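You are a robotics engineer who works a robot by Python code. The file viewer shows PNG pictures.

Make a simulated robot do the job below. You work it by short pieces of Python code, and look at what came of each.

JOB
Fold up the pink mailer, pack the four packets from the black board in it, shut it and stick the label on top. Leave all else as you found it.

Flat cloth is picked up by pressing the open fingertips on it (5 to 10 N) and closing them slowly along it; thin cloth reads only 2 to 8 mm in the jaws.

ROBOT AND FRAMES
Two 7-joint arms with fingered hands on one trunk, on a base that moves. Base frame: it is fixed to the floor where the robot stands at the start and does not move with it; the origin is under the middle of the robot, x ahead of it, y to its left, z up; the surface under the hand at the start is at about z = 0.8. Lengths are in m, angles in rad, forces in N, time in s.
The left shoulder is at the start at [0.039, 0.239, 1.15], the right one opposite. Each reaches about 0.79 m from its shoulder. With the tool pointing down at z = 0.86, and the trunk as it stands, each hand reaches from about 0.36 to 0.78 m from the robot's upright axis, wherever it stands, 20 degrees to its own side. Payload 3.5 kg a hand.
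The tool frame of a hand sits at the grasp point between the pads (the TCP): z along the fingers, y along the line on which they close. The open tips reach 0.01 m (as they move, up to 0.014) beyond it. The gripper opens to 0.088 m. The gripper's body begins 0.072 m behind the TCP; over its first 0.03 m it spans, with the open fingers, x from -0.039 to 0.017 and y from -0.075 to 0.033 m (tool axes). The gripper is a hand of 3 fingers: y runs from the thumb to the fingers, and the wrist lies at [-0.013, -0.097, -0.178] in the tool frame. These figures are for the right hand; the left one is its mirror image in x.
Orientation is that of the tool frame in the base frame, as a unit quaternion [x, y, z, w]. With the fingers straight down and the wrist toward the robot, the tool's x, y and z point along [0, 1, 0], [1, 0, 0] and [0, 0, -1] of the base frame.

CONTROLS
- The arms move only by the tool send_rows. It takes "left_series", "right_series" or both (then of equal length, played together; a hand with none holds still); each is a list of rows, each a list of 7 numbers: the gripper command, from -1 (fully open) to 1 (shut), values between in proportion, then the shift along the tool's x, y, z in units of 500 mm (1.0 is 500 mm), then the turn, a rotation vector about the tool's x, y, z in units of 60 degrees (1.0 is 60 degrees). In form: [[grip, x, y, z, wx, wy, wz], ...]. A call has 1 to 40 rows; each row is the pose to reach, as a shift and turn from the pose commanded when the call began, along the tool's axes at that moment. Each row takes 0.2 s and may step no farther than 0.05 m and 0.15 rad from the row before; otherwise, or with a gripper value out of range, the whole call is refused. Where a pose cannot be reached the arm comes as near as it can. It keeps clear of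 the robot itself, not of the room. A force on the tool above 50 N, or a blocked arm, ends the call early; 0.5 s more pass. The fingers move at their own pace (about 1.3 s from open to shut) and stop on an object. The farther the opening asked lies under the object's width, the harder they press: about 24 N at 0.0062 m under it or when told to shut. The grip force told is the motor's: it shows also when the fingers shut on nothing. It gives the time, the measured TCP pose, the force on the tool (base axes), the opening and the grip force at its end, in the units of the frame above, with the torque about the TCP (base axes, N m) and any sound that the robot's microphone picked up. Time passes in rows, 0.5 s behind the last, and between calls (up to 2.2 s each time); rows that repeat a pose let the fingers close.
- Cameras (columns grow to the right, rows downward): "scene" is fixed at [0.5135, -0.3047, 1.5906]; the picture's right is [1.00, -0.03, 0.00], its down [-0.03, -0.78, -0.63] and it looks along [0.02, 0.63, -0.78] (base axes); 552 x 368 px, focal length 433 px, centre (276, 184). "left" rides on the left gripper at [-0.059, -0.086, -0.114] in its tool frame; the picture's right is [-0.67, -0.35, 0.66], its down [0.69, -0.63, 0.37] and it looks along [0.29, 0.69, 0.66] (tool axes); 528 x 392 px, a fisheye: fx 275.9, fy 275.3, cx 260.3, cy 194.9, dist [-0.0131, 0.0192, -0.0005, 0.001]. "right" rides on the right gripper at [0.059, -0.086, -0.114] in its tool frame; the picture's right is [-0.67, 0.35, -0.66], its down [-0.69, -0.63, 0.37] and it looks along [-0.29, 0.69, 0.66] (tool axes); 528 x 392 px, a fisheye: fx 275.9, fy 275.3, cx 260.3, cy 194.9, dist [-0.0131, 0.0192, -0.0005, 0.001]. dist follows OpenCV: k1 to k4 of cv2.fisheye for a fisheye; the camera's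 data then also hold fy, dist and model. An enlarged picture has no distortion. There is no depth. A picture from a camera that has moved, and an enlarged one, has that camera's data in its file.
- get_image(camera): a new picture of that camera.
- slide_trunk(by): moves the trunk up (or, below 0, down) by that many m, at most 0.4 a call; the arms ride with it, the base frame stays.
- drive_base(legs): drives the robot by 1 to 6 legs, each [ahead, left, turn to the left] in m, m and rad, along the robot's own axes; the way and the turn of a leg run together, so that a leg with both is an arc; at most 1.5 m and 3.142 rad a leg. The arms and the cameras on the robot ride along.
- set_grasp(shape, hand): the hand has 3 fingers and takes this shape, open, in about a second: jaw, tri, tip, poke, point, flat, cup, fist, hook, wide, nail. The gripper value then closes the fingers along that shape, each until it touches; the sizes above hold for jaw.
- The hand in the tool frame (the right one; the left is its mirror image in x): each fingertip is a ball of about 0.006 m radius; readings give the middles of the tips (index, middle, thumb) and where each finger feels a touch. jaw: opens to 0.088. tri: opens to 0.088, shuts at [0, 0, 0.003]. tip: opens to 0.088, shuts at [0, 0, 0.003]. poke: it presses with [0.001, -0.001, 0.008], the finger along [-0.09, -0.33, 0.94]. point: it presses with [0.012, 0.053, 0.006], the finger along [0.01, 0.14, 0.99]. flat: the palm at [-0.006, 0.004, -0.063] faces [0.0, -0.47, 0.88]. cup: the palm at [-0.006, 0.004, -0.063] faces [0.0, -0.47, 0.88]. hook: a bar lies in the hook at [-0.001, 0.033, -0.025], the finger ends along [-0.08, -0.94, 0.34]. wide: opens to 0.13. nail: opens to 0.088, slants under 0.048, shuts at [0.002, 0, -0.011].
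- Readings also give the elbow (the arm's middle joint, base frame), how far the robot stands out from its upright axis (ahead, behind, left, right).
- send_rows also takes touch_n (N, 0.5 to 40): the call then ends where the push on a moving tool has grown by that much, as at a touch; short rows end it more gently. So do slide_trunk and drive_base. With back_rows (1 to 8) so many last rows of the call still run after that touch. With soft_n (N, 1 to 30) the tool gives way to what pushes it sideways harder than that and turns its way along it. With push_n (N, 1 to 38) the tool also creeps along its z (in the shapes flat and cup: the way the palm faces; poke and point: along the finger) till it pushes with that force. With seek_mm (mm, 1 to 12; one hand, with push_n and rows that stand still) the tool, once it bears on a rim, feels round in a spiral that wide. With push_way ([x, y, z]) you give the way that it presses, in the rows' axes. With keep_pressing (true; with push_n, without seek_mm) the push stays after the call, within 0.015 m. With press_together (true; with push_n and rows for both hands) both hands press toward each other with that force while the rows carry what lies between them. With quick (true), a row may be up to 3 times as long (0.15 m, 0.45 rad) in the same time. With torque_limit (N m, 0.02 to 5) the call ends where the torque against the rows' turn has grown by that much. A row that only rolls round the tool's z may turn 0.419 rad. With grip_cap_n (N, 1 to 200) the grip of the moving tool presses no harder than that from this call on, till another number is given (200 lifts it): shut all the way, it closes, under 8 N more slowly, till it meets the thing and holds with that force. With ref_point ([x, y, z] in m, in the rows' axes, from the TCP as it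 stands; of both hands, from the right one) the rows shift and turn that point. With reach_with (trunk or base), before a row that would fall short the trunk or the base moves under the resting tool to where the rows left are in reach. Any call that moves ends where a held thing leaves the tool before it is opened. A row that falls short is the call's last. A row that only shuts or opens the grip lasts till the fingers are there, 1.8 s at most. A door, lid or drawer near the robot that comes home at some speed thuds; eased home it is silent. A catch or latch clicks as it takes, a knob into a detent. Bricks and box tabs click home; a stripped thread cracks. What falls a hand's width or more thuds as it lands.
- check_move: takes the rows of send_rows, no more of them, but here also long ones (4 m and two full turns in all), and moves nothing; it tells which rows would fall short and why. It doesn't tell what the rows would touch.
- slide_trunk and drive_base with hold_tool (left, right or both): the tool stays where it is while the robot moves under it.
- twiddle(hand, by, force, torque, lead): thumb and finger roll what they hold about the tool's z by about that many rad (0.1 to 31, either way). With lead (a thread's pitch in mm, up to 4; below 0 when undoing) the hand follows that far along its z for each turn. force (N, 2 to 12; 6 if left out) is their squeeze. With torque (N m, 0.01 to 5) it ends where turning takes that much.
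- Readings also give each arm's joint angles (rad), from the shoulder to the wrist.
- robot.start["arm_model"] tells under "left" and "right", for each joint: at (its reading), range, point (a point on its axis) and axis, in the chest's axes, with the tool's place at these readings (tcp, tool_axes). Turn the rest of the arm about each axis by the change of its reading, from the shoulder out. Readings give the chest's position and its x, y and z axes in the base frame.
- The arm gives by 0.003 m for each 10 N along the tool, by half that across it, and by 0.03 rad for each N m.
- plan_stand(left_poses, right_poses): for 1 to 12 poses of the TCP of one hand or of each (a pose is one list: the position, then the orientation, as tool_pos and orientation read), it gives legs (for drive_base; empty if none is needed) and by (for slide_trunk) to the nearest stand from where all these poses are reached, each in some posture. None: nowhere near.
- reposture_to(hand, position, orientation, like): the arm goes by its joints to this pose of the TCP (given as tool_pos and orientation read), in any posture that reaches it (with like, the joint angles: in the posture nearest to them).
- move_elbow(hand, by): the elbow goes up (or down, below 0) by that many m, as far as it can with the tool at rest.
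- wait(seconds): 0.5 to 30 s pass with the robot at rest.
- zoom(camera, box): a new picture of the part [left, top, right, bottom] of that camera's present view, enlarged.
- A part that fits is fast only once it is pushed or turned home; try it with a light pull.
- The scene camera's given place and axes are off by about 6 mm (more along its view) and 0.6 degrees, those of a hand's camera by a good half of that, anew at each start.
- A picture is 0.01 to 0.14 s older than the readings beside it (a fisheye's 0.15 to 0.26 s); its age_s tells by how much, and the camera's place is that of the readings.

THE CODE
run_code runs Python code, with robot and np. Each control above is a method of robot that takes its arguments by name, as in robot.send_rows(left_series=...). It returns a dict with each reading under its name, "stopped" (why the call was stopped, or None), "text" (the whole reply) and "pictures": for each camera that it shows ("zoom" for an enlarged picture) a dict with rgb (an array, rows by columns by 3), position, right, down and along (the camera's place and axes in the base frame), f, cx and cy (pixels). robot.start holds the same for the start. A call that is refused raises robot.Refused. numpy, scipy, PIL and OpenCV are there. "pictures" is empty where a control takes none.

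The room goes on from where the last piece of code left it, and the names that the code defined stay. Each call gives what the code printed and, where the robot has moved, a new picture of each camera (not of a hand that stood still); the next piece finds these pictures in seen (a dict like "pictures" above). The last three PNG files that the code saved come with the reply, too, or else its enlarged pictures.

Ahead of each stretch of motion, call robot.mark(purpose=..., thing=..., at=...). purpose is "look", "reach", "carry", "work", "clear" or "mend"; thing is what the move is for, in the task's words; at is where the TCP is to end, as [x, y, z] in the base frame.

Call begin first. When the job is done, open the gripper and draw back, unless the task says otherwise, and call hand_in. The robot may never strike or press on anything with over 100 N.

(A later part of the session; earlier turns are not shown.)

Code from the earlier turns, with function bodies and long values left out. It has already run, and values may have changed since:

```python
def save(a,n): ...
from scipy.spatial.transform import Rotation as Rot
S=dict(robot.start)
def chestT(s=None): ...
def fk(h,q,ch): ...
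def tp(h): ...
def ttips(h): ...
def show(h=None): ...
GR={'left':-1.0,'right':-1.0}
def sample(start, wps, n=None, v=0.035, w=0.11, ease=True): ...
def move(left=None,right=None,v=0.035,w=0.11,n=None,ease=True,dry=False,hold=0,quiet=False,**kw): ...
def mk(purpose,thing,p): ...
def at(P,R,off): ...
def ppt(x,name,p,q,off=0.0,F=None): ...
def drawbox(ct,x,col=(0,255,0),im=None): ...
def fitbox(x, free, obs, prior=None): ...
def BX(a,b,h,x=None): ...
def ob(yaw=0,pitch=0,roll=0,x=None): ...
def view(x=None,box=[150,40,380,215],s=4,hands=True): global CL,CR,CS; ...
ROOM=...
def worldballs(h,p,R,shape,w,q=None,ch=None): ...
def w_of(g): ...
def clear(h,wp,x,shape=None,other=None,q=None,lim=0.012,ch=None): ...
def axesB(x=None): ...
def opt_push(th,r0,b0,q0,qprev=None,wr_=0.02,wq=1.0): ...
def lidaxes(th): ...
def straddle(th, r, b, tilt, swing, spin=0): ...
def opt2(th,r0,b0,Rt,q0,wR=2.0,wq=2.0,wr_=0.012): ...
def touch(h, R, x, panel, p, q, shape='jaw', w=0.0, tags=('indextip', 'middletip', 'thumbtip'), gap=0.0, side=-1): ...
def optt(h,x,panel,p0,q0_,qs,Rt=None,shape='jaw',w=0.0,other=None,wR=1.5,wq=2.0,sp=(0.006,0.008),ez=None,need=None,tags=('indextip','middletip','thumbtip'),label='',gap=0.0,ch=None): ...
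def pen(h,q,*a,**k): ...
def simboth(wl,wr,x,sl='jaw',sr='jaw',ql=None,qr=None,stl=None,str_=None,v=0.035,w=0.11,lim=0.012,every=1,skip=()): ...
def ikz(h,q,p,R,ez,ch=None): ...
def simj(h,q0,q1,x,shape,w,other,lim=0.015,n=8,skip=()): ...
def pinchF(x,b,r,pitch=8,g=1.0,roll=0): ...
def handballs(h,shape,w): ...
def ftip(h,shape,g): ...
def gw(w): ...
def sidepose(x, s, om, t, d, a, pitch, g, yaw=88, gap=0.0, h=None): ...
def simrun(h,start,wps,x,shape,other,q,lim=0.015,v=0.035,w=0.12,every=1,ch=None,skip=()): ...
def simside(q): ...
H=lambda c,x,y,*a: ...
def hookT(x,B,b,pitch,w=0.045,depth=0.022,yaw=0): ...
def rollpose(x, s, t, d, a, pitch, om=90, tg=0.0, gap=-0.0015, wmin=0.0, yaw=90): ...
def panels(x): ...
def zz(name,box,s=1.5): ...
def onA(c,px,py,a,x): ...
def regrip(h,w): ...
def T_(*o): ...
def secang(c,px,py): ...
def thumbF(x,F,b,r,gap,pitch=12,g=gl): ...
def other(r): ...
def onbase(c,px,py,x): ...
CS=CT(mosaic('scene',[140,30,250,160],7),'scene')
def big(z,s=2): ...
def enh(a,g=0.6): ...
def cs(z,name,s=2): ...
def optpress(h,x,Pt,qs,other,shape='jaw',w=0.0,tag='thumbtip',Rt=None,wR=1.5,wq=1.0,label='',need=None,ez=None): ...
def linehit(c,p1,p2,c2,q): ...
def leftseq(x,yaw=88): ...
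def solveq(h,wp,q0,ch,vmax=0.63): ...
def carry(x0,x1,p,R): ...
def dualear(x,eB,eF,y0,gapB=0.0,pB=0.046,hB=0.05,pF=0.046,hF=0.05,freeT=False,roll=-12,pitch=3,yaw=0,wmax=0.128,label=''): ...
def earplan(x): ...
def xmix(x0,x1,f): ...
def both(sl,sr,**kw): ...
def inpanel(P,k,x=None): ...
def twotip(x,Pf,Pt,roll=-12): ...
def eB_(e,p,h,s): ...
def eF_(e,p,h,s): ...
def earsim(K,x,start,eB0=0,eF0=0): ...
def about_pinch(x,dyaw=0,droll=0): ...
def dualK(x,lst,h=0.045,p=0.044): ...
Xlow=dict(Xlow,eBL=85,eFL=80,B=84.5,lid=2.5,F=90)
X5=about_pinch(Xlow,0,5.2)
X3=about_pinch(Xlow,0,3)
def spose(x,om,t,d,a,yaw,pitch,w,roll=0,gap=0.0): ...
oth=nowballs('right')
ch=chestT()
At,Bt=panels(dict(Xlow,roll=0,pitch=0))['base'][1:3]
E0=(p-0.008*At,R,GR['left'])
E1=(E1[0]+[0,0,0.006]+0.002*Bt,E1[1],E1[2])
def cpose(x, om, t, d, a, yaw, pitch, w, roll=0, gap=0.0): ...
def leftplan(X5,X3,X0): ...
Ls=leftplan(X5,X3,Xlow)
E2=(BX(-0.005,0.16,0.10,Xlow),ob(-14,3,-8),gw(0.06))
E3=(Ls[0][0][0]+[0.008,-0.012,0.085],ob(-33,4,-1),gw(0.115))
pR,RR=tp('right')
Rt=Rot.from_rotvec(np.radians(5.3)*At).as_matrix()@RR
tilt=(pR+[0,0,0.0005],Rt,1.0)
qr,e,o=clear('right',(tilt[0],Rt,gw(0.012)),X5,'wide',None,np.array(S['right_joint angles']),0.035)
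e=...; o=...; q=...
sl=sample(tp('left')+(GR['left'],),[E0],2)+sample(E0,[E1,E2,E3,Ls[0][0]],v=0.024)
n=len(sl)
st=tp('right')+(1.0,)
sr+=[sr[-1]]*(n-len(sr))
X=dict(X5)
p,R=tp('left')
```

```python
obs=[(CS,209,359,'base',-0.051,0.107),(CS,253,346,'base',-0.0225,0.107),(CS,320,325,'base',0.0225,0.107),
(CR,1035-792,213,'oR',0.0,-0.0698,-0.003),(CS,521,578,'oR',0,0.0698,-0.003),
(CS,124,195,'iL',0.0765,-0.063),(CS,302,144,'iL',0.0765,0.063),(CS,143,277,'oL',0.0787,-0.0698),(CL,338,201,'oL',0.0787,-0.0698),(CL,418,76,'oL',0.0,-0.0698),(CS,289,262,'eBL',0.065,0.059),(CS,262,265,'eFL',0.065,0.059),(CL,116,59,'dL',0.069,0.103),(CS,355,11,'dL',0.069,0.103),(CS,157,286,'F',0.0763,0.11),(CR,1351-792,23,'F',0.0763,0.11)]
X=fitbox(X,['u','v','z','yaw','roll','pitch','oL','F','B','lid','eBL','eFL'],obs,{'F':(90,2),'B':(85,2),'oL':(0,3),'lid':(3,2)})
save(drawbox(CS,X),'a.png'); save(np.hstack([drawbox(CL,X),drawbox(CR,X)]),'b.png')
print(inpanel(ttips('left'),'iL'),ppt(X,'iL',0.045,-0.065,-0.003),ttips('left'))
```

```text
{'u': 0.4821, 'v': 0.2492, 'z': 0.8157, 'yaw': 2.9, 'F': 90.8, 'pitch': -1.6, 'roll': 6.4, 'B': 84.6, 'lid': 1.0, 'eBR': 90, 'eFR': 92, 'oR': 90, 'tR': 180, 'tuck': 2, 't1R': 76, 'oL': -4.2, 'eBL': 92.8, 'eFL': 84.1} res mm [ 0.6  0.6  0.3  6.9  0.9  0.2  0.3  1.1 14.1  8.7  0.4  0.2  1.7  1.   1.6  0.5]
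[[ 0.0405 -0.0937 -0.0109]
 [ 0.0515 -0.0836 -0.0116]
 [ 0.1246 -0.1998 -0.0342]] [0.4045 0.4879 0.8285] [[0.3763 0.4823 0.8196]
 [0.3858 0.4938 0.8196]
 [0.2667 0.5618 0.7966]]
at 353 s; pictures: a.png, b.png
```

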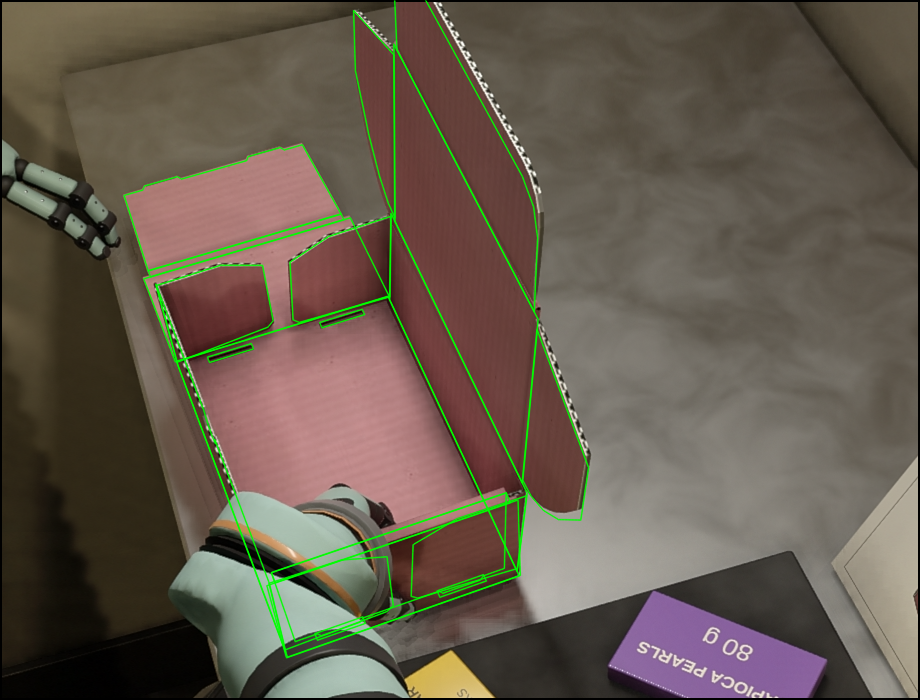

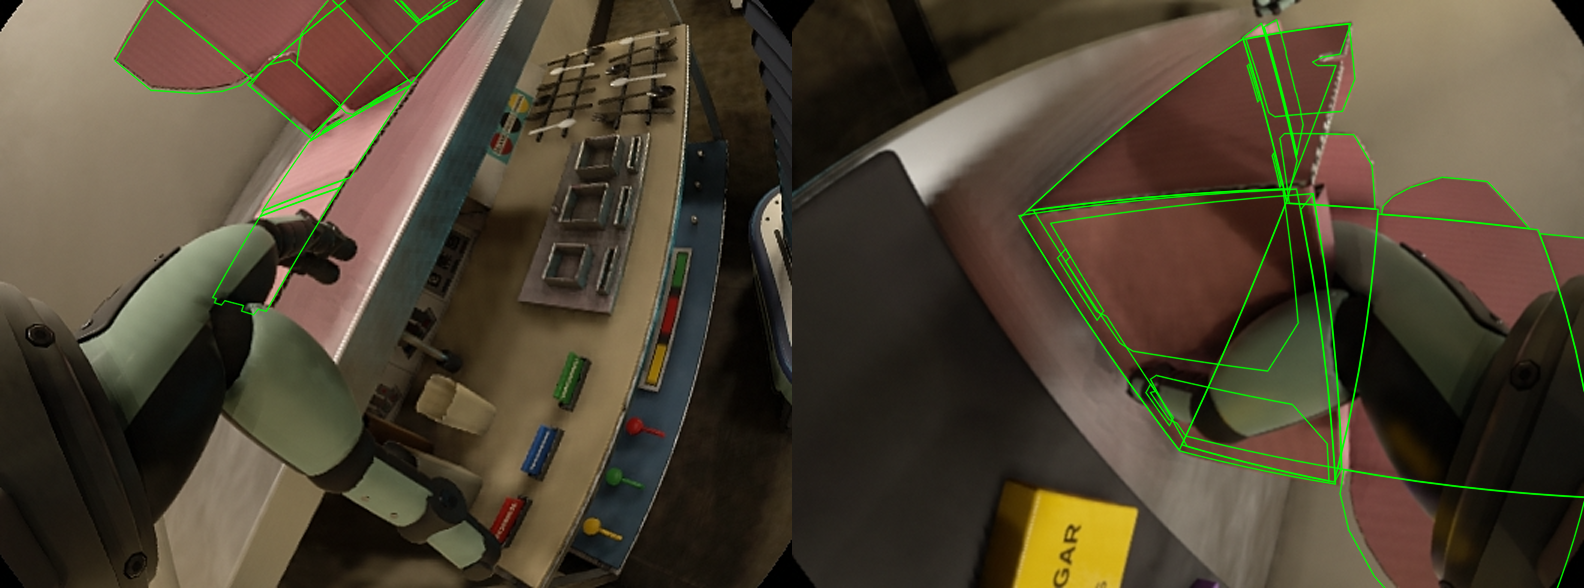

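```python
Xa=about_pinch(X,0,3); Xb=about_pinch(X,-1,2); Xc=about_pinch(X,-3,-0.5); Xd=about_pinch(X,-4.5,-1.4)
p,R=tp('left'); At,Bt=panels(dict(X,roll=0,pitch=0))['base'][1:3]
M0=(p+[0,0,-0.005],R,GR['left']); M1=(M0[0]+0.040*At+0.002*Bt,R,GR['left'])
Lk=[cpose(Xb,12,0,0.047,-0.046,-38,12,0.122),cpose(Xc,38,0,0.048,-0.036,-50,15,0.118),cpose(Xd,62,0,0.05,-0.026,-63,15,0.11),cpose(Xd,88,0,0.052,-0.018,-75,14,0.105)]
print(clear('left',M1,Xa,'wide',None,None,0.02)[2][:5])
pR,RR=tp('right'); rt=lambda d,dz=0:(pR+[0,0,dz],Rot.from_rotvec(np.radians(d)*At).as_matrix()@RR,1.0)
sl=sample(tp('left')+(GR['left'],),[M0],3)+sample(M0,[M1],4); sr=sample(rt(0),[rt(3,0.001)],3); sr+=[sr[-1]]*4
s2=sample(M1,[k[0] for k in Lk],v=0.016,w=0.08); n=len(s2); sl+=s2; sr+=[sr[-1]]*2+sample(sr[-1],[rt(-5.3,-0.001)],8); sr+=[sr[-1]]*(len(sl)-len(sr))
q=np.array(S['left_joint angles'])
for i,wp in enumerate(sl):
    q,e,o=clear('left',wp,Xd,'wide',None,q,0.025); print(i,np.round(q,1),np.round(fk('left',q,ch)[2][3],2),[k for k in o if k[2] not in('iL','oL','sL')][:3])
```

```text
[(0, 'middle', 'iL'), (7, 'index', 'iL'), (9, 'indextip', 'table'), (9, 'middletip', 'table'), (14, 'index', 'table')]
0 [ 0.2  1.1 -0.6  1.7  1.9 -0.7 -0.8] [-0.04  0.61  1.07] [(12, 'indextip', 'table'), (12, 'middletip', 'table'), (17, 'middle', 'table')]
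1 [ 0.2  1.1 -0.6  1.7  1.9 -0.7 -0.8] [-0.04  0.61  1.07] [(11, 'indextip', 'table'), (11, 'middletip', 'table'), (16, 'middle', 'table')]
2 [ 0.2  1.1 -0.6  1.7  1.9 -0.7 -0.8] [-0.03  0.61  1.07] [(9, 'indextip', 'table'), (9, 'middletip', 'table'), (14, 'middle', 'table')]
3 [ 0.2  1.1 -0.6  1.7  1.9 -0.7 -0.8] [-0.03  0.61  1.06] [(9, 'indextip', 'table'), (9, 'middletip', 'table'), (14, 'index', 'table')]
4 [ 0.2  1.1 -0.6  1.6  1.9 -0.7 -0.8] [-0.02  0.6   1.06] [(9, 'indextip', 'table'), (9, 'middletip', 'table'), (14, 'index', 'table')]
5 [ 0.3  1.  -0.6  1.6  1.9 -0.7 -0.8] [-0.01  0.6   1.06] [(9, 'indextip', 'table'), (9, 'middletip', 'table'), (14, 'index', 'table')]
6 [ 0.3  1.  -0.6  1.6  1.9 -0.7 -0.8] [0.   0.6  1.06] [(9, 'indextip', 'table'), (9, 'middletip', 'table'), (14, 'index', 'table')]
7 [ 0.3  1.  -0.6  1.6  1.9 -0.7 -0.8] [0.   0.6  1.06] [(16, 'indextip', 'table'), (16, 'middletip', 'table'), (22, 'index', 'table')]
8 [ 0.3  1.1 -0.6  1.6  1.9 -0.8 -0.8] [0.   0.61 1.06] []
9 [ 0.3  1.1 -0.6  1.6  2.  -0.8 -0.8] [0.   0.61 1.07] []
10 [ 0.4  1.1 -0.6  1.6  2.  -0.8 -0.8] [0.01 0.61 1.07] []
11 [ 0.4  1.1 -0.6  1.6  2.1 -0.9 -0.8] [0.02 0.61 1.07] []
12 [ 0.4  1.1 -0.6  1.6  2.2 -1.  -0.9] [0.03 0.61 1.07] []
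13 [ 0.5  1.  -0.6  1.5  2.2 -1.1 -0.9] [0.04 0.61 1.08] []
14 [ 0.5  1.  -0.6  1.5  2.3 -1.1 -0.9] [0.06 0.61 1.08] []
15 [ 0.6  1.  -0.6  1.5  2.3 -1.2 -0.9] [0.07 0.61 1.08] []
16 [ 0.6  1.  -0.6  1.5  2.3 -1.3 -0.9] [0.09 0.61 1.08] []
17 [ 0.7  1.  -0.6  1.4  2.4 -1.3 -0.9] [0.1  0.61 1.09] []
18 [ 0.7  0.9 -0.7  1.4  2.4 -1.4 -0.9] [0.11 0.6  1.09] []
19 [ 0.8  0.9 -0.7  1.4  2.4 -1.4 -0.9] [0.12 0.6  1.09] []
20 [ 0.8  0.9 -0.7  1.4  2.4 -1.4 -0.8] [0.14 0.59 1.09] []
21 [ 0.9  0.9 -0.7  1.4  2.4 -1.5 -0.8] [0.15 0.59 1.1 ] []
22 [ 0.9  0.9 -0.7  1.4  2.4 -1.5 -0.8] [0.15 0.59 1.1 ] []
at 353 s; pictures: none, as the robot has not moved
```

```python
mk('work','left side wall of the pink mailer',sl[14][0])
r=both(sl[:15],sr[:15])
X=dict(Xc,oL=42); view(X,box=[130,30,360,205])
```

```text
left p [0.4154 0.5076 0.8906] y [ 0.587 -0.766  0.262] z [ 0.153 -0.213 -0.965] F [-0.5 -0.  -0.2] w 0.1187 gf 0.0 elb [0.056 0.615 1.077] q [ 0.54  1.02 -0.57  1.51  2.25 -1.15 -0.86]
right p [0.489  0.1393 0.8201] y [ 0.025  0.999 -0.027] z [ 0.475 -0.036 -0.879] F [-0.1  0.1  2.8] w 0.0085 gf 23.8 elb [ 0.407 -0.225  1.073] q [ 0.78  0.9  -1.3   2.01  0.5  -0.93  0.51]
t 356.8 stopped None chest z 1.2141
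[] [None, [0.005, 0.0733, -0.004], None] [[0.0061, 0.0037, 0.0013], [-0.0081, 0.0017, 0.0007], [0.0067, -0.0054, 0.0011]]
at 357 s; pictures: scene, right, left, a.png, b.png
```

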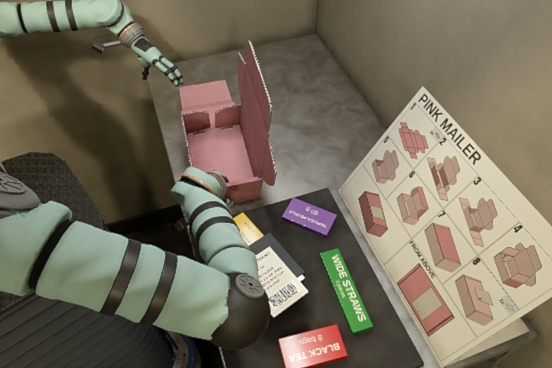

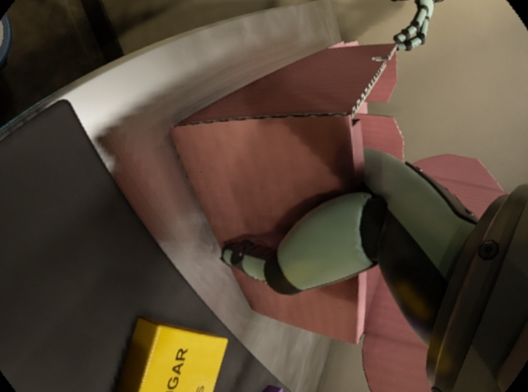

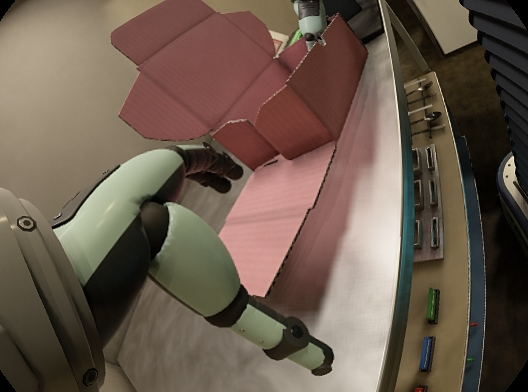

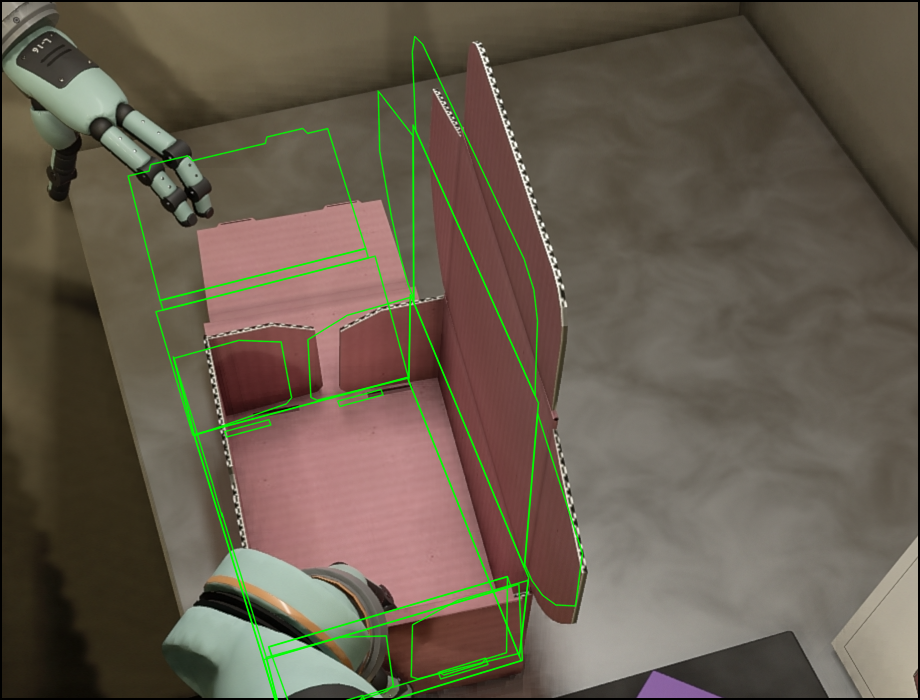

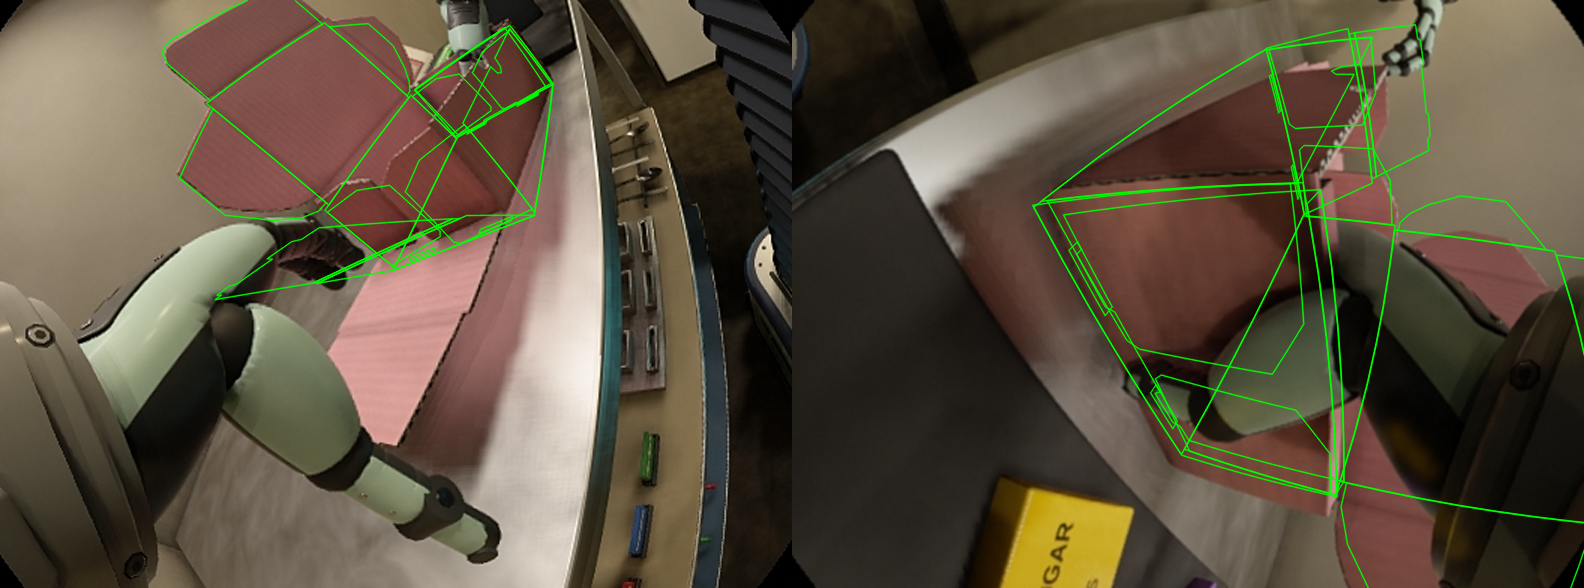

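```python
obs=[(CS,368,396,'base',0.0225,0.107),(CS,437,379,'base',0.0698,0.11),
(CR,1057-792,192,'oR',0.0,-0.0698,-0.003),(CS,523,672,'oR',0,0.0698,-0.003),
(CS,197,230,'iL',0.0765,-0.063),(CS,381,201,'iL',0.0765,0.063),(CS,204,323,'oL',0.0787,-0.0698),(CL,467,313,'oL',0.0787,-0.0698),(CL,399,445,'iL',0.0765,-0.063),(CL,505,212,'oL',0.0,-0.0698),(CS,340,328,'eBL',0.065,0.059),(CS,314,329,'eFL',0.065,0.059),(CL,178,176,'dL',0.069,0.103),(CS,434,89,'dL',0.069,0.103),(CS,207,338,'F',0.0763,0.11),(CR,1386-792,67,'F',0.0763,0.11)]
obs.pop(0)
X=fitbox(dict(X,oL=3,yaw=-6),['u','v','z','yaw','roll','pitch','oL','F','B','lid','eBL','eFL'],obs,{'F':(90,2),'B':(85,2),'lid':(2,2)})
save(drawbox(CS,X),'a.png'); save(np.hstack([drawbox(CL,X),drawbox(CR,X)]),'b.png')
print(inpanel(ttips('left'),'iL'),ppt(X,'iL',0.0765,-0.03,-0.003),ttips('left')); print([ppt(X,'base',a,b,-0.003)[2] for a,b in ((-.07,-.116),(.07,-.116),(-.07,.116),(.07,.116))])
```

```text
{'u': 0.4953, 'v': 0.2433, 'z': 0.8226, 'yaw': -5.5, 'F': 92.7, 'pitch': -0.6, 'roll': 5.6, 'B': 83.4, 'lid': 0.9, 'eBR': 90, 'eFR': 92, 'oR': 90, 'tR': 180, 'tuck': 2, 't1R': 76, 'oL': 1.4, 'eBL': 92.2, 'eFL': 81.2} res mm [2.1 3.2 1.5 1.7 0.4 1.1 1.3 1.8 3.4 0.1 0.  3.2 2.  0.9 2.2]
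[[ 0.0199 -0.0664  0.0693]
 [ 0.0295 -0.057   0.0665]
 [ 0.1096 -0.1482  0.025 ]] [0.4913 0.5181 0.85  ] [[0.4482 0.4569 0.9145]
 [0.4585 0.4659 0.913 ]
 [0.3762 0.5587 0.8805]]
[np.float64(0.8075624609084532), np.float64(0.8090285106847276), np.float64(0.8302004523290801), np.float64(0.8316665021053545)]
at 357 s; pictures: a.png, b.png
```

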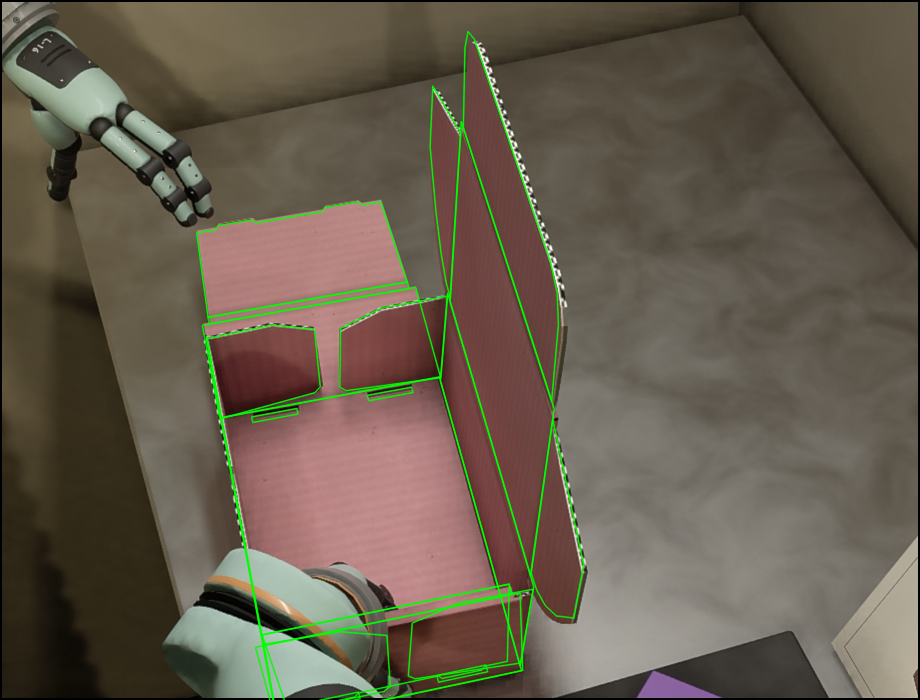

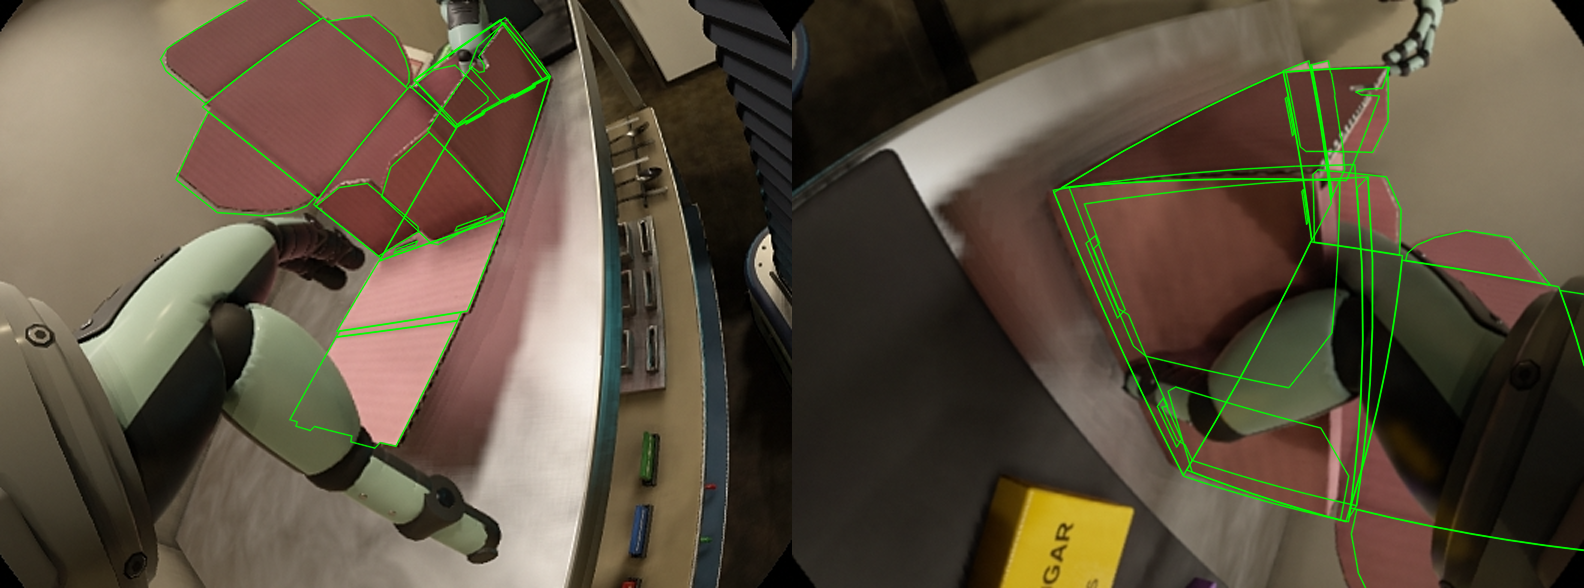

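```python
def wallgap(wp,q): 
    B,T=worldballs('left',wp[0],wp[1],'wide',w_of(wp[2]),q,ch); return 0.733-(B[:,1]+B[:,3]).max()
ch=chestT(); q0=np.array(S['left_joint angles'])
for yw in (-28,-34,-40):
    wp,xx=spose(X,1.4,0,0.094,-0.016,yw,4,0.125,gap=0.022); q,e,o=clear('left',wp,xx,'wide',None,q0,0.02); print(yw,np.round(wp[0],3),'wall %.3f'%wallgap(wp,q),np.round(q,1),np.round(fk('left',q,ch)[2][3],2),o[:5])
```

```text
-28 [0.449 0.573 0.81 ] wall 0.041 [ 0.6  0.9 -0.7  1.2  1.9 -1.  -0.7] [0.09 0.59 1.06] [(9, 'thumbtip', 'table'), (14, 'index', 'iL'), (18, 'indextip', 'table'), (18, 'middletip', 'table'), (20, 'thumb', 'table')]
-34 [0.453 0.579 0.81 ] wall 0.027 [ 0.7  0.9 -0.7  1.1  2.1 -1.1 -0.9] [0.11 0.59 1.06] [(9, 'thumbtip', 'table'), (9, 'wrist', 'lwall'), (16, 'index', 'iL'), (18, 'indextip', 'table'), (18, 'middletip', 'table')]
-40 [0.458 0.584 0.81 ] wall 0.014 [ 0.7  0.8 -0.7  0.9  2.1 -1.2 -1. ] [0.13 0.58 1.06] [(-4, 'wrist', 'lwall'), (9, 'thumbtip', 'table'), (17, 'index', 'iL'), (18, 'indextip', 'table'), (18, 'middletip', 'table')]
at 357 s; pictures: none, as the robot has not moved
```

```python
Xu=about_pinch(X,0,1.0)
A0=spose(X,1.4,0,0.094,-0.004,-32,4,0.125,gap=0.022)
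Ak=[cpose(X,4,0,0.060,0.004,-38,5,0.125),cpose(Xu,18,0,0.056,0.002,-47,10,0.122),cpose(Xu,40,0,0.054,-0.002,-57,15,0.116),cpose(Xu,64,0,0.053,-0.005,-68,15,0.11),cpose(Xu,88,0,0.052,-0.008,-78,14,0.105)]
Aa=(A0[0][0]+[-0.012,-0.004,0.062],ob(-33,6,0),gw(0.125))
q=q0.copy(); sl=sample(tp('left')+(GR['left'],),[Aa,A0[0]],v=0.02)
for wp in sl:
    q,e,o=clear('left',wp,X,'wide',None,q,0.02); print('wall %.3f'%wallgap(wp,q),np.round(q,1),np.round(fk('left',q,ch)[2][3],2),o[:3])
for wp,xx in Ak:
    q,e,o=clear('left',wp,xx,'wide',None,q,0.02); tip=wp[0]+wp[1]@ftip('left','wide',wp[2])[0]
    print(xx['oL'],inpanel([tip],'iL',xx),'wall %.3f'%wallgap(wp,q),np.round(q,1),np.round(fk('left',q,ch)[2][3],2),o[:4])
```

```text
wall 0.054 [ 0.6  1.  -0.6  1.5  2.2 -1.1 -0.8] [0.06 0.61 1.08] []
wall 0.047 [ 0.6  1.  -0.6  1.4  2.2 -1.1 -0.8] [0.07 0.61 1.08] []
wall 0.040 [ 0.6  1.  -0.6  1.4  2.1 -1.1 -0.8] [0.08 0.61 1.09] []
wall 0.033 [ 0.7  1.  -0.7  1.3  2.1 -1.1 -0.7] [0.09 0.61 1.09] [(15, 'wrist', 'lwall')]
wall 0.031 [ 0.7  1.  -0.7  1.3  2.1 -1.1 -0.7] [0.1  0.61 1.08] [(13, 'wrist', 'lwall'), (18, 'indextip', 'iL')]
wall 0.032 [ 0.7  0.9 -0.7  1.2  2.  -1.1 -0.8] [0.1  0.6  1.07] [(7, 'indextip', 'iL'), (10, 'index', 'iL'), (14, 'wrist', 'lwall')]
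wall 0.032 [ 0.7  0.9 -0.7  1.1  2.  -1.1 -0.8] [0.11 0.59 1.07] [(12, 'index', 'iL'), (14, 'indextip', 'iL'), (14, 'wrist', 'lwall')]
wall 0.032 [ 0.7  0.8 -0.7  1.1  2.  -1.1 -0.8] [0.12 0.58 1.06] [(9, 'thumbtip', 'table'), (14, 'wrist', 'lwall'), (15, 'index', 'iL')]
4 [[ 0.06    0.004  -0.0441]] wall 0.049 [ 0.7  0.8 -0.7  1.   2.1 -1.1 -0.9] [0.13 0.57 1.05] [(-4, 'thumbtip', 'table'), (0, 'index', 'iL'), (8, 'indextip', 'table'), (8, 'middletip', 'table')]
18 [[ 0.056   0.002  -0.0267]] wall 0.033 [ 0.8  0.8 -0.6  1.   2.2 -1.3 -1. ] [0.14 0.58 1.07] [(0, 'index', 'iL'), (11, 'middle', 'iL'), (14, 'indextip', 'iL'), (15, 'wrist', 'lwall')]
40 [[ 0.054  -0.002  -0.0136]] wall 0.042 [ 0.8  0.8 -0.6  1.1  2.4 -1.5 -1. ] [0.15 0.58 1.08] [(0, 'index', 'iL'), (1, 'indextip', 'iL'), (7, 'middle', 'iL'), (7, 'middletip', 'iL')]
64 [[ 0.053  -0.005  -0.0113]] wall 0.081 [ 0.9  0.8 -0.7  1.1  2.5 -1.6 -0.9] [0.17 0.58 1.1 ] [(0, 'indextip', 'iL'), (2, 'index', 'iL'), (5, 'middletip', 'iL'), (7, 'middle', 'iL')]
88 [[ 0.052  -0.008  -0.0103]] wall 0.123 [ 1.   0.7 -0.7  1.2  2.5 -1.7 -0.9] [0.2  0.56 1.1 ] [(0, 'indextip', 'iL'), (3, 'middletip', 'iL'), (5, 'index', 'iL'), (8, 'middle', 'iL')]
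at 357 s; pictures: none, as the robot has not moved
```

```python
Aa=(A0[0][0]+[-0.012,0.0,0.062],ob(-32,6,0),gw(0.125))
mk('mend','left side wall of the pink mailer',A0[0][0])
r=move(left=[Aa,A0[0]],v=0.022)
view(X,box=[130,30,360,205])
```

```text
8 rows
left p [0.4654 0.5745 0.811 ] y [ 0.788 -0.611  0.071] z [ 0.059 -0.041 -0.997] F [-0.2 -0.8  0. ] w 0.1243 gf 0.1 elb [0.115 0.587 1.064] q [ 0.69  0.85 -0.68  1.09  2.   -1.05 -0.81]
t 358.8 stopped None chest z 1.2157
   ['right_touch: [[0.0059, 0.0049, 0.002], [-0.0082, 0.0028, 0.0022], [0.0047, -0.0046, 0.0013]]', "left joints allow a turn about the tool's z of: [0.698, -0.524]"]
at 359 s; pictures: scene, left, a.png, b.png
```

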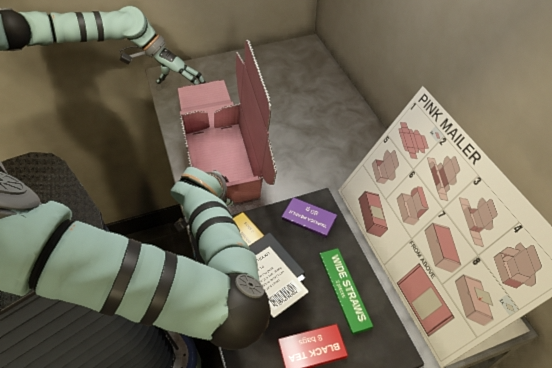

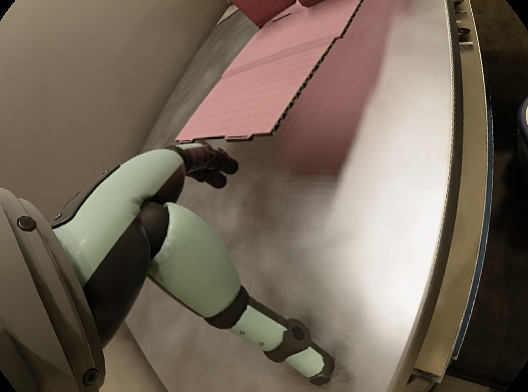

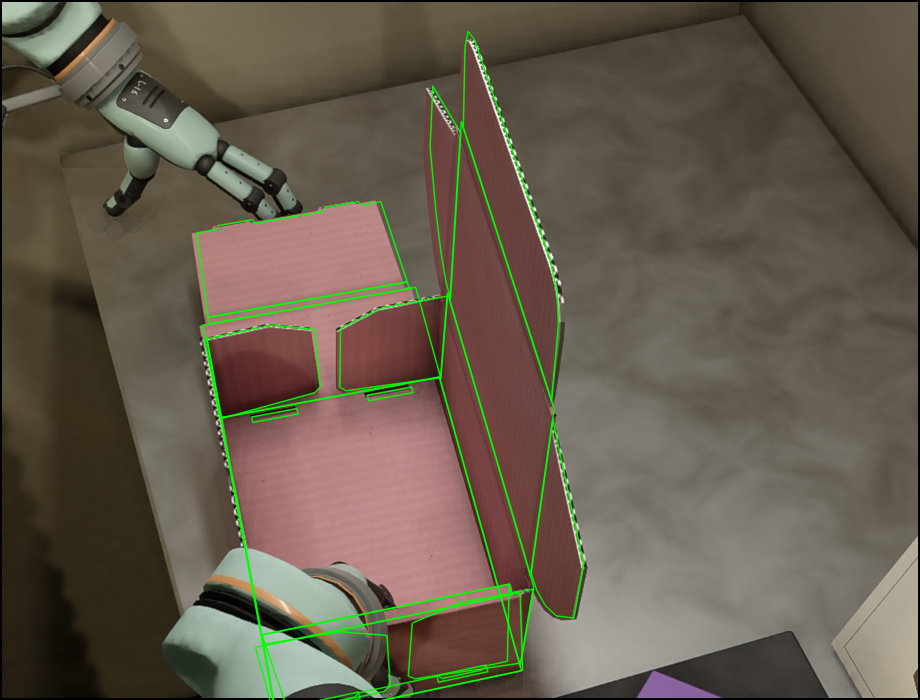

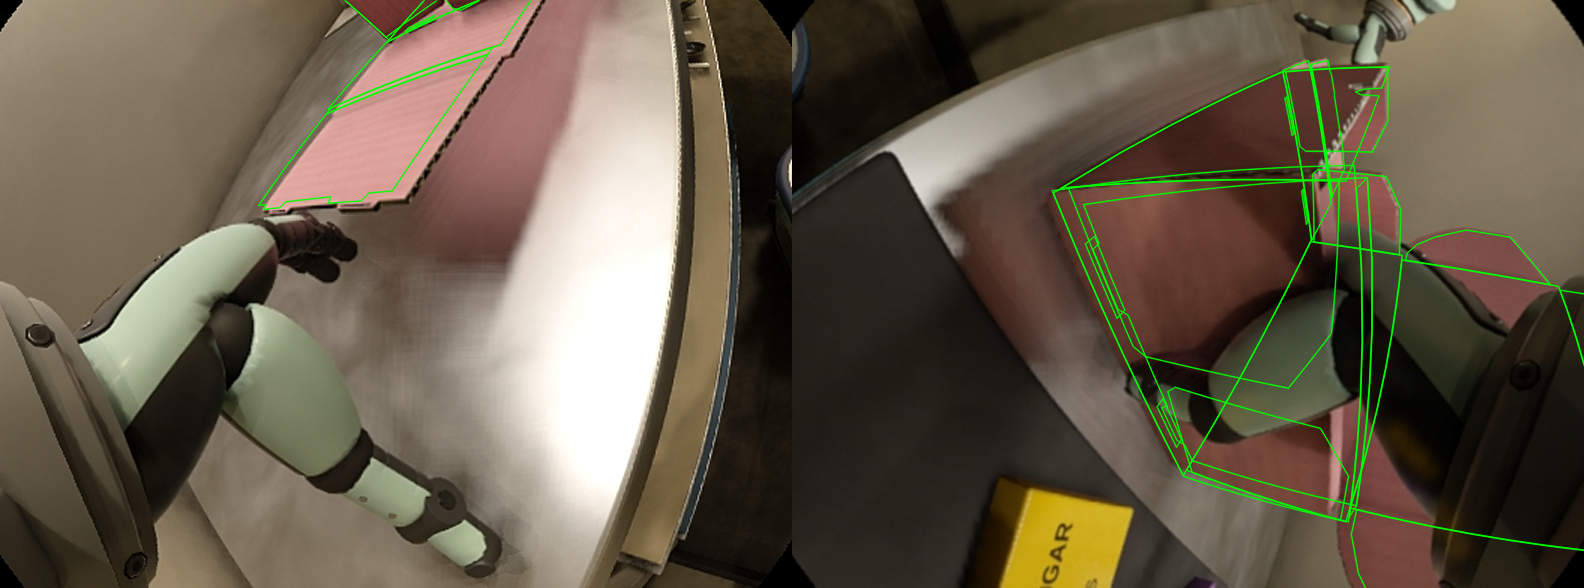

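```python
obs=[(CS,435,380,'base',0.0698,0.11),(CR,1057-792,192,'oR',0.0,-0.0698,-0.003),(CS,523,672,'oR',0,0.0698,-0.003),
(CS,192,233,'iL',0.0765,-0.063),(CS,376,203,'iL',0.0765,0.063),(CS,200,325,'oL',0.0787,-0.0698),(CL,514,53,'oL',0.0787,-0.0698),(CL,407,198,'iL',0.0765,-0.063),(CL,264,208,'iL',0.0765,0.063),(CS,336,329,'eBL',0.065,0.059),(CS,311,330,'eFL',0.065,0.059),(CS,427,89,'dL',0.069,0.103),(CS,204,339,'F',0.0763,0.11)]
X=fitbox(X,['u','v','z','yaw','roll','pitch','oL'],obs,{'pitch':(-1,1)})
print(inpanel(ttips('left'),'iL'))
Xu=about_pinch(X,0,1.5); At,Bt=panels(dict(X,roll=0,pitch=0))['base'][1:3]
Ak=[cpose(Xu,18,0,0.054,0.002,-47,10,0.122),cpose(Xu,40,0,0.052,-0.002,-57,15,0.116),cpose(Xu,64,0,0.052,-0.005,-68,15,0.11),cpose(Xu,88,0,0.052,-0.008,-78,14,0.105)]
tip=ttips('left')[:2].mean(0); R1=ob(-39,5,0); A1=(at(tip-0.033*Bt+0.004*At+[0,0,0.003],R1,ftip('left','wide',gw(0.125))[0]),R1,gw(0.125))
print(clear('left',A1,X,'wide',None,None,0.02)[2][:4])
mk('work','left side wall of the pink mailer',Ak[1][0][0])
r=move(left=[A1,Ak[0][0],Ak[1][0]],v=0.014,w=0.07)
show('right'); X=Ak[1][1]; view(X,box=[130,30,360,205])
```

```text
{'u': 0.4944, 'v': 0.2451, 'z': 0.8215, 'yaw': -5.0, 'F': 92.7, 'pitch': -0.5, 'roll': 4.2, 'B': 83.4, 'lid': 0.9, 'eBR': 90, 'eFR': 92, 'oR': 90, 'tR': 180, 'tuck': 2, 't1R': 76, 'oL': 3.2, 'eBL': 92.2, 'eFL': 81.2} res mm [2.  1.5 1.6 1.6 0.5 1.8 2.6 1.4 1.9 0.4 0.6 1.3 0.6]
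[[ 0.0863 -0.0042 -0.0265]
 [ 0.097   0.0031 -0.0289]
 [ 0.1613 -0.1149 -0.0449]]
[(-7, 'index', 'iL'), (-1, 'middle', 'iL'), (8, 'indextip', 'iL'), (9, 'middletip', 'iL')]
10 rows
left p [0.4769 0.5171 0.8998] y [ 0.456 -0.853  0.255] z [ 0.122 -0.224 -0.967] F [ 0.4  0.3 -0.7] w 0.1154 gf 0.1 elb [0.144 0.586 1.084] q [ 0.81  0.83 -0.62  1.09  2.37 -1.46 -0.96]
t 361.3 stopped None chest z 1.2153
   ['left_touch: [-, [0.0059, 0.0693, -0.0338], -]', 'right_touch: [[0.0063, 0.0038, 0.0024], [-0.0072, 0.0032, 0.0014], [0.005, -0.0051, 0.0006]]', "left joints allow a turn about the tool's z of: [0.873, -0.873]"]
right p [0.4891 0.1394 0.8204] y [ 0.022  0.999 -0.024] z [ 0.478 -0.032 -0.878] F [-0.5 -1.6  3.5] w 0.0085 gf 24.1 elb [ 0.407 -0.228  1.076] q [ 0.78  0.9  -1.3   2.    0.49 -0.92  0.5 ]
t 361.3 stopped None chest z 1.2153
at 361 s; pictures: scene, left, a.png, b.png
```

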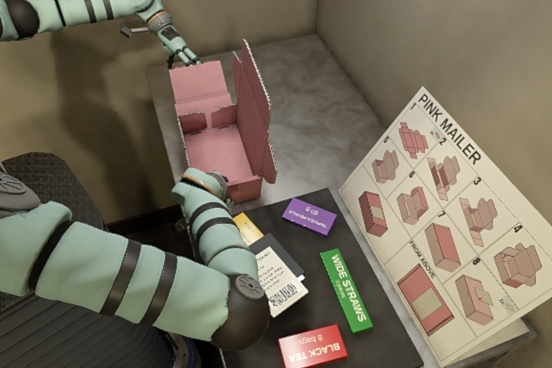

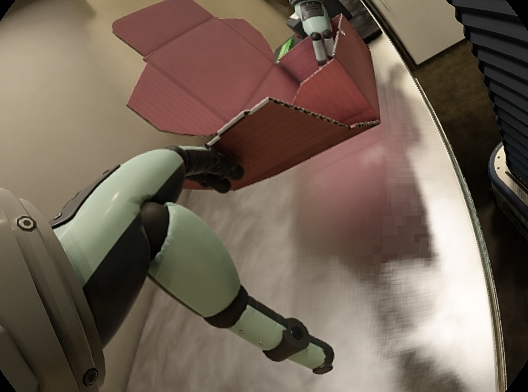

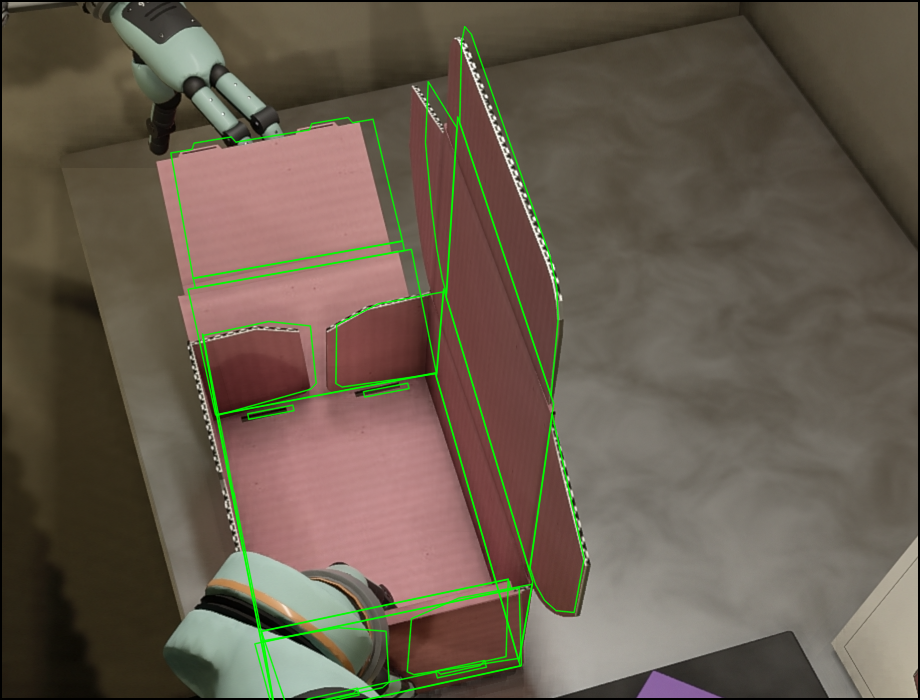

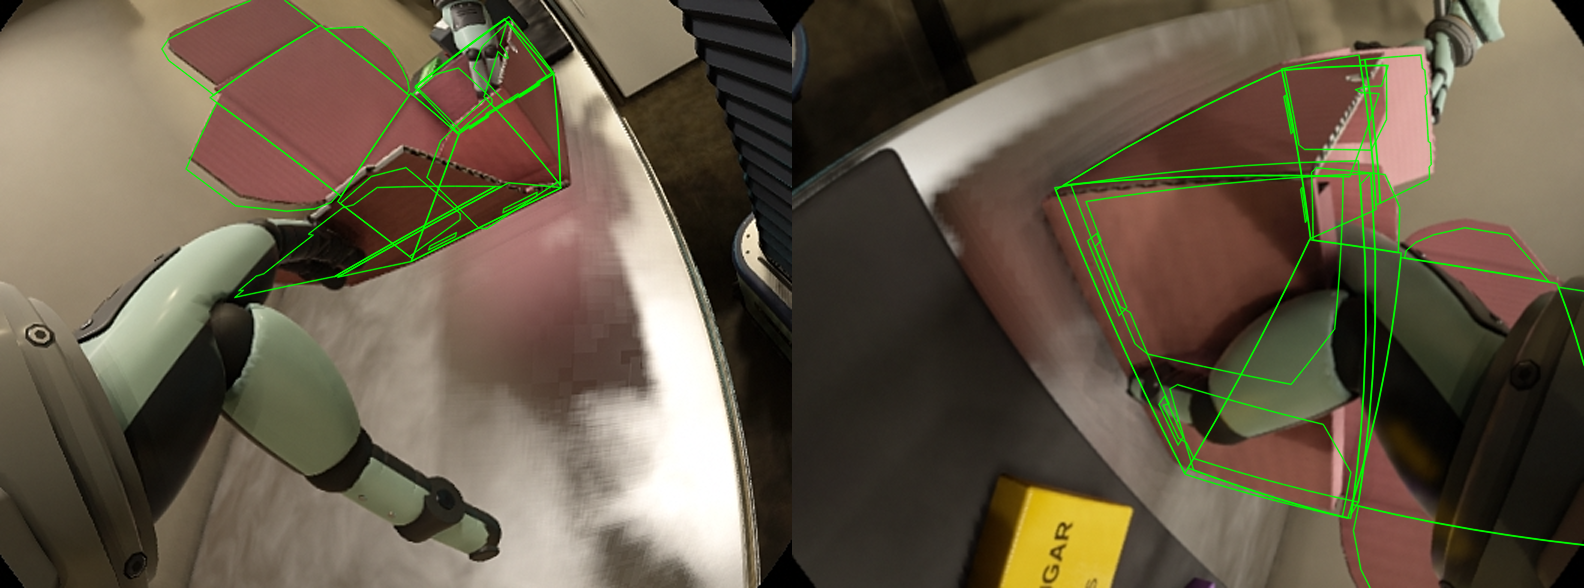

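```python
obs=[(CS,242,419,'base',-0.051,0.107),(CS,355,395,'base',0.0225,0.107),(CS,400,386,'base',0.051,0.107),(CR,1047-792,197,'oR',0.0,-0.0698,-0.003),(CS,525,672,'oR',0,0.0698,-0.003),
(CS,156,162,'iL',0.0765,-0.063),(CS,360,124,'iL',0.0765,0.063),(CS,178,296,'oL',0.0787,-0.0698),(CL,402,147,'iL',0.0765,-0.063),(CL,569,184,'oL',0,-0.0698),(CR,1424-792,47,'iL',0.0765,-0.063),(CR,1432-792,174,'iL',0.0765,0.063),(CS,326,330,'eBL',0.065,0.059),(CS,299,331,'eFL',0.065,0.059),(CS,412,87,'dL',0.069,0.103),(CL,190,159,'dL',0.069,0.103),(CS,192,343,'F',0.0763,0.11)]
X=fitbox(dict(X,tL=10),['u','v','z','yaw','roll','pitch','oL','tL','F','B'],obs,{'pitch':(-1,1),'F':(91,2),'B':(84,2)})
print(inpanel(ttips('left'),'iL')); save(drawbox(CS,X),'a.png'); save(np.hstack([drawbox(CL,X),drawbox(CR,X)]),'b.png')
```

```text
{'u': 0.4929, 'v': 0.2464, 'z': 0.8201, 'yaw': -3.1, 'F': 91.4, 'pitch': -0.6, 'roll': 7.2, 'B': 84.4, 'lid': 0.9, 'eBR': 90, 'eFR': 92, 'oR': 90, 'tR': 180, 'tuck': 2, 't1R': 76, 'oL': 29.3, 'eBL': 92.2, 'eFL': 81.2, 'tL': 26.1} res mm [1.4 0.4 0.4 5.1 0.9 0.8 0.3 1.  1.8 0.8 1.2 1.2 0.5 1.6 1.  0.6 0.8]
[[ 0.0485 -0.0029 -0.016 ]
 [ 0.0518  0.0098 -0.0204]
 [ 0.0705 -0.0633 -0.1261]]
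at 361 s; pictures: a.png, b.png
```

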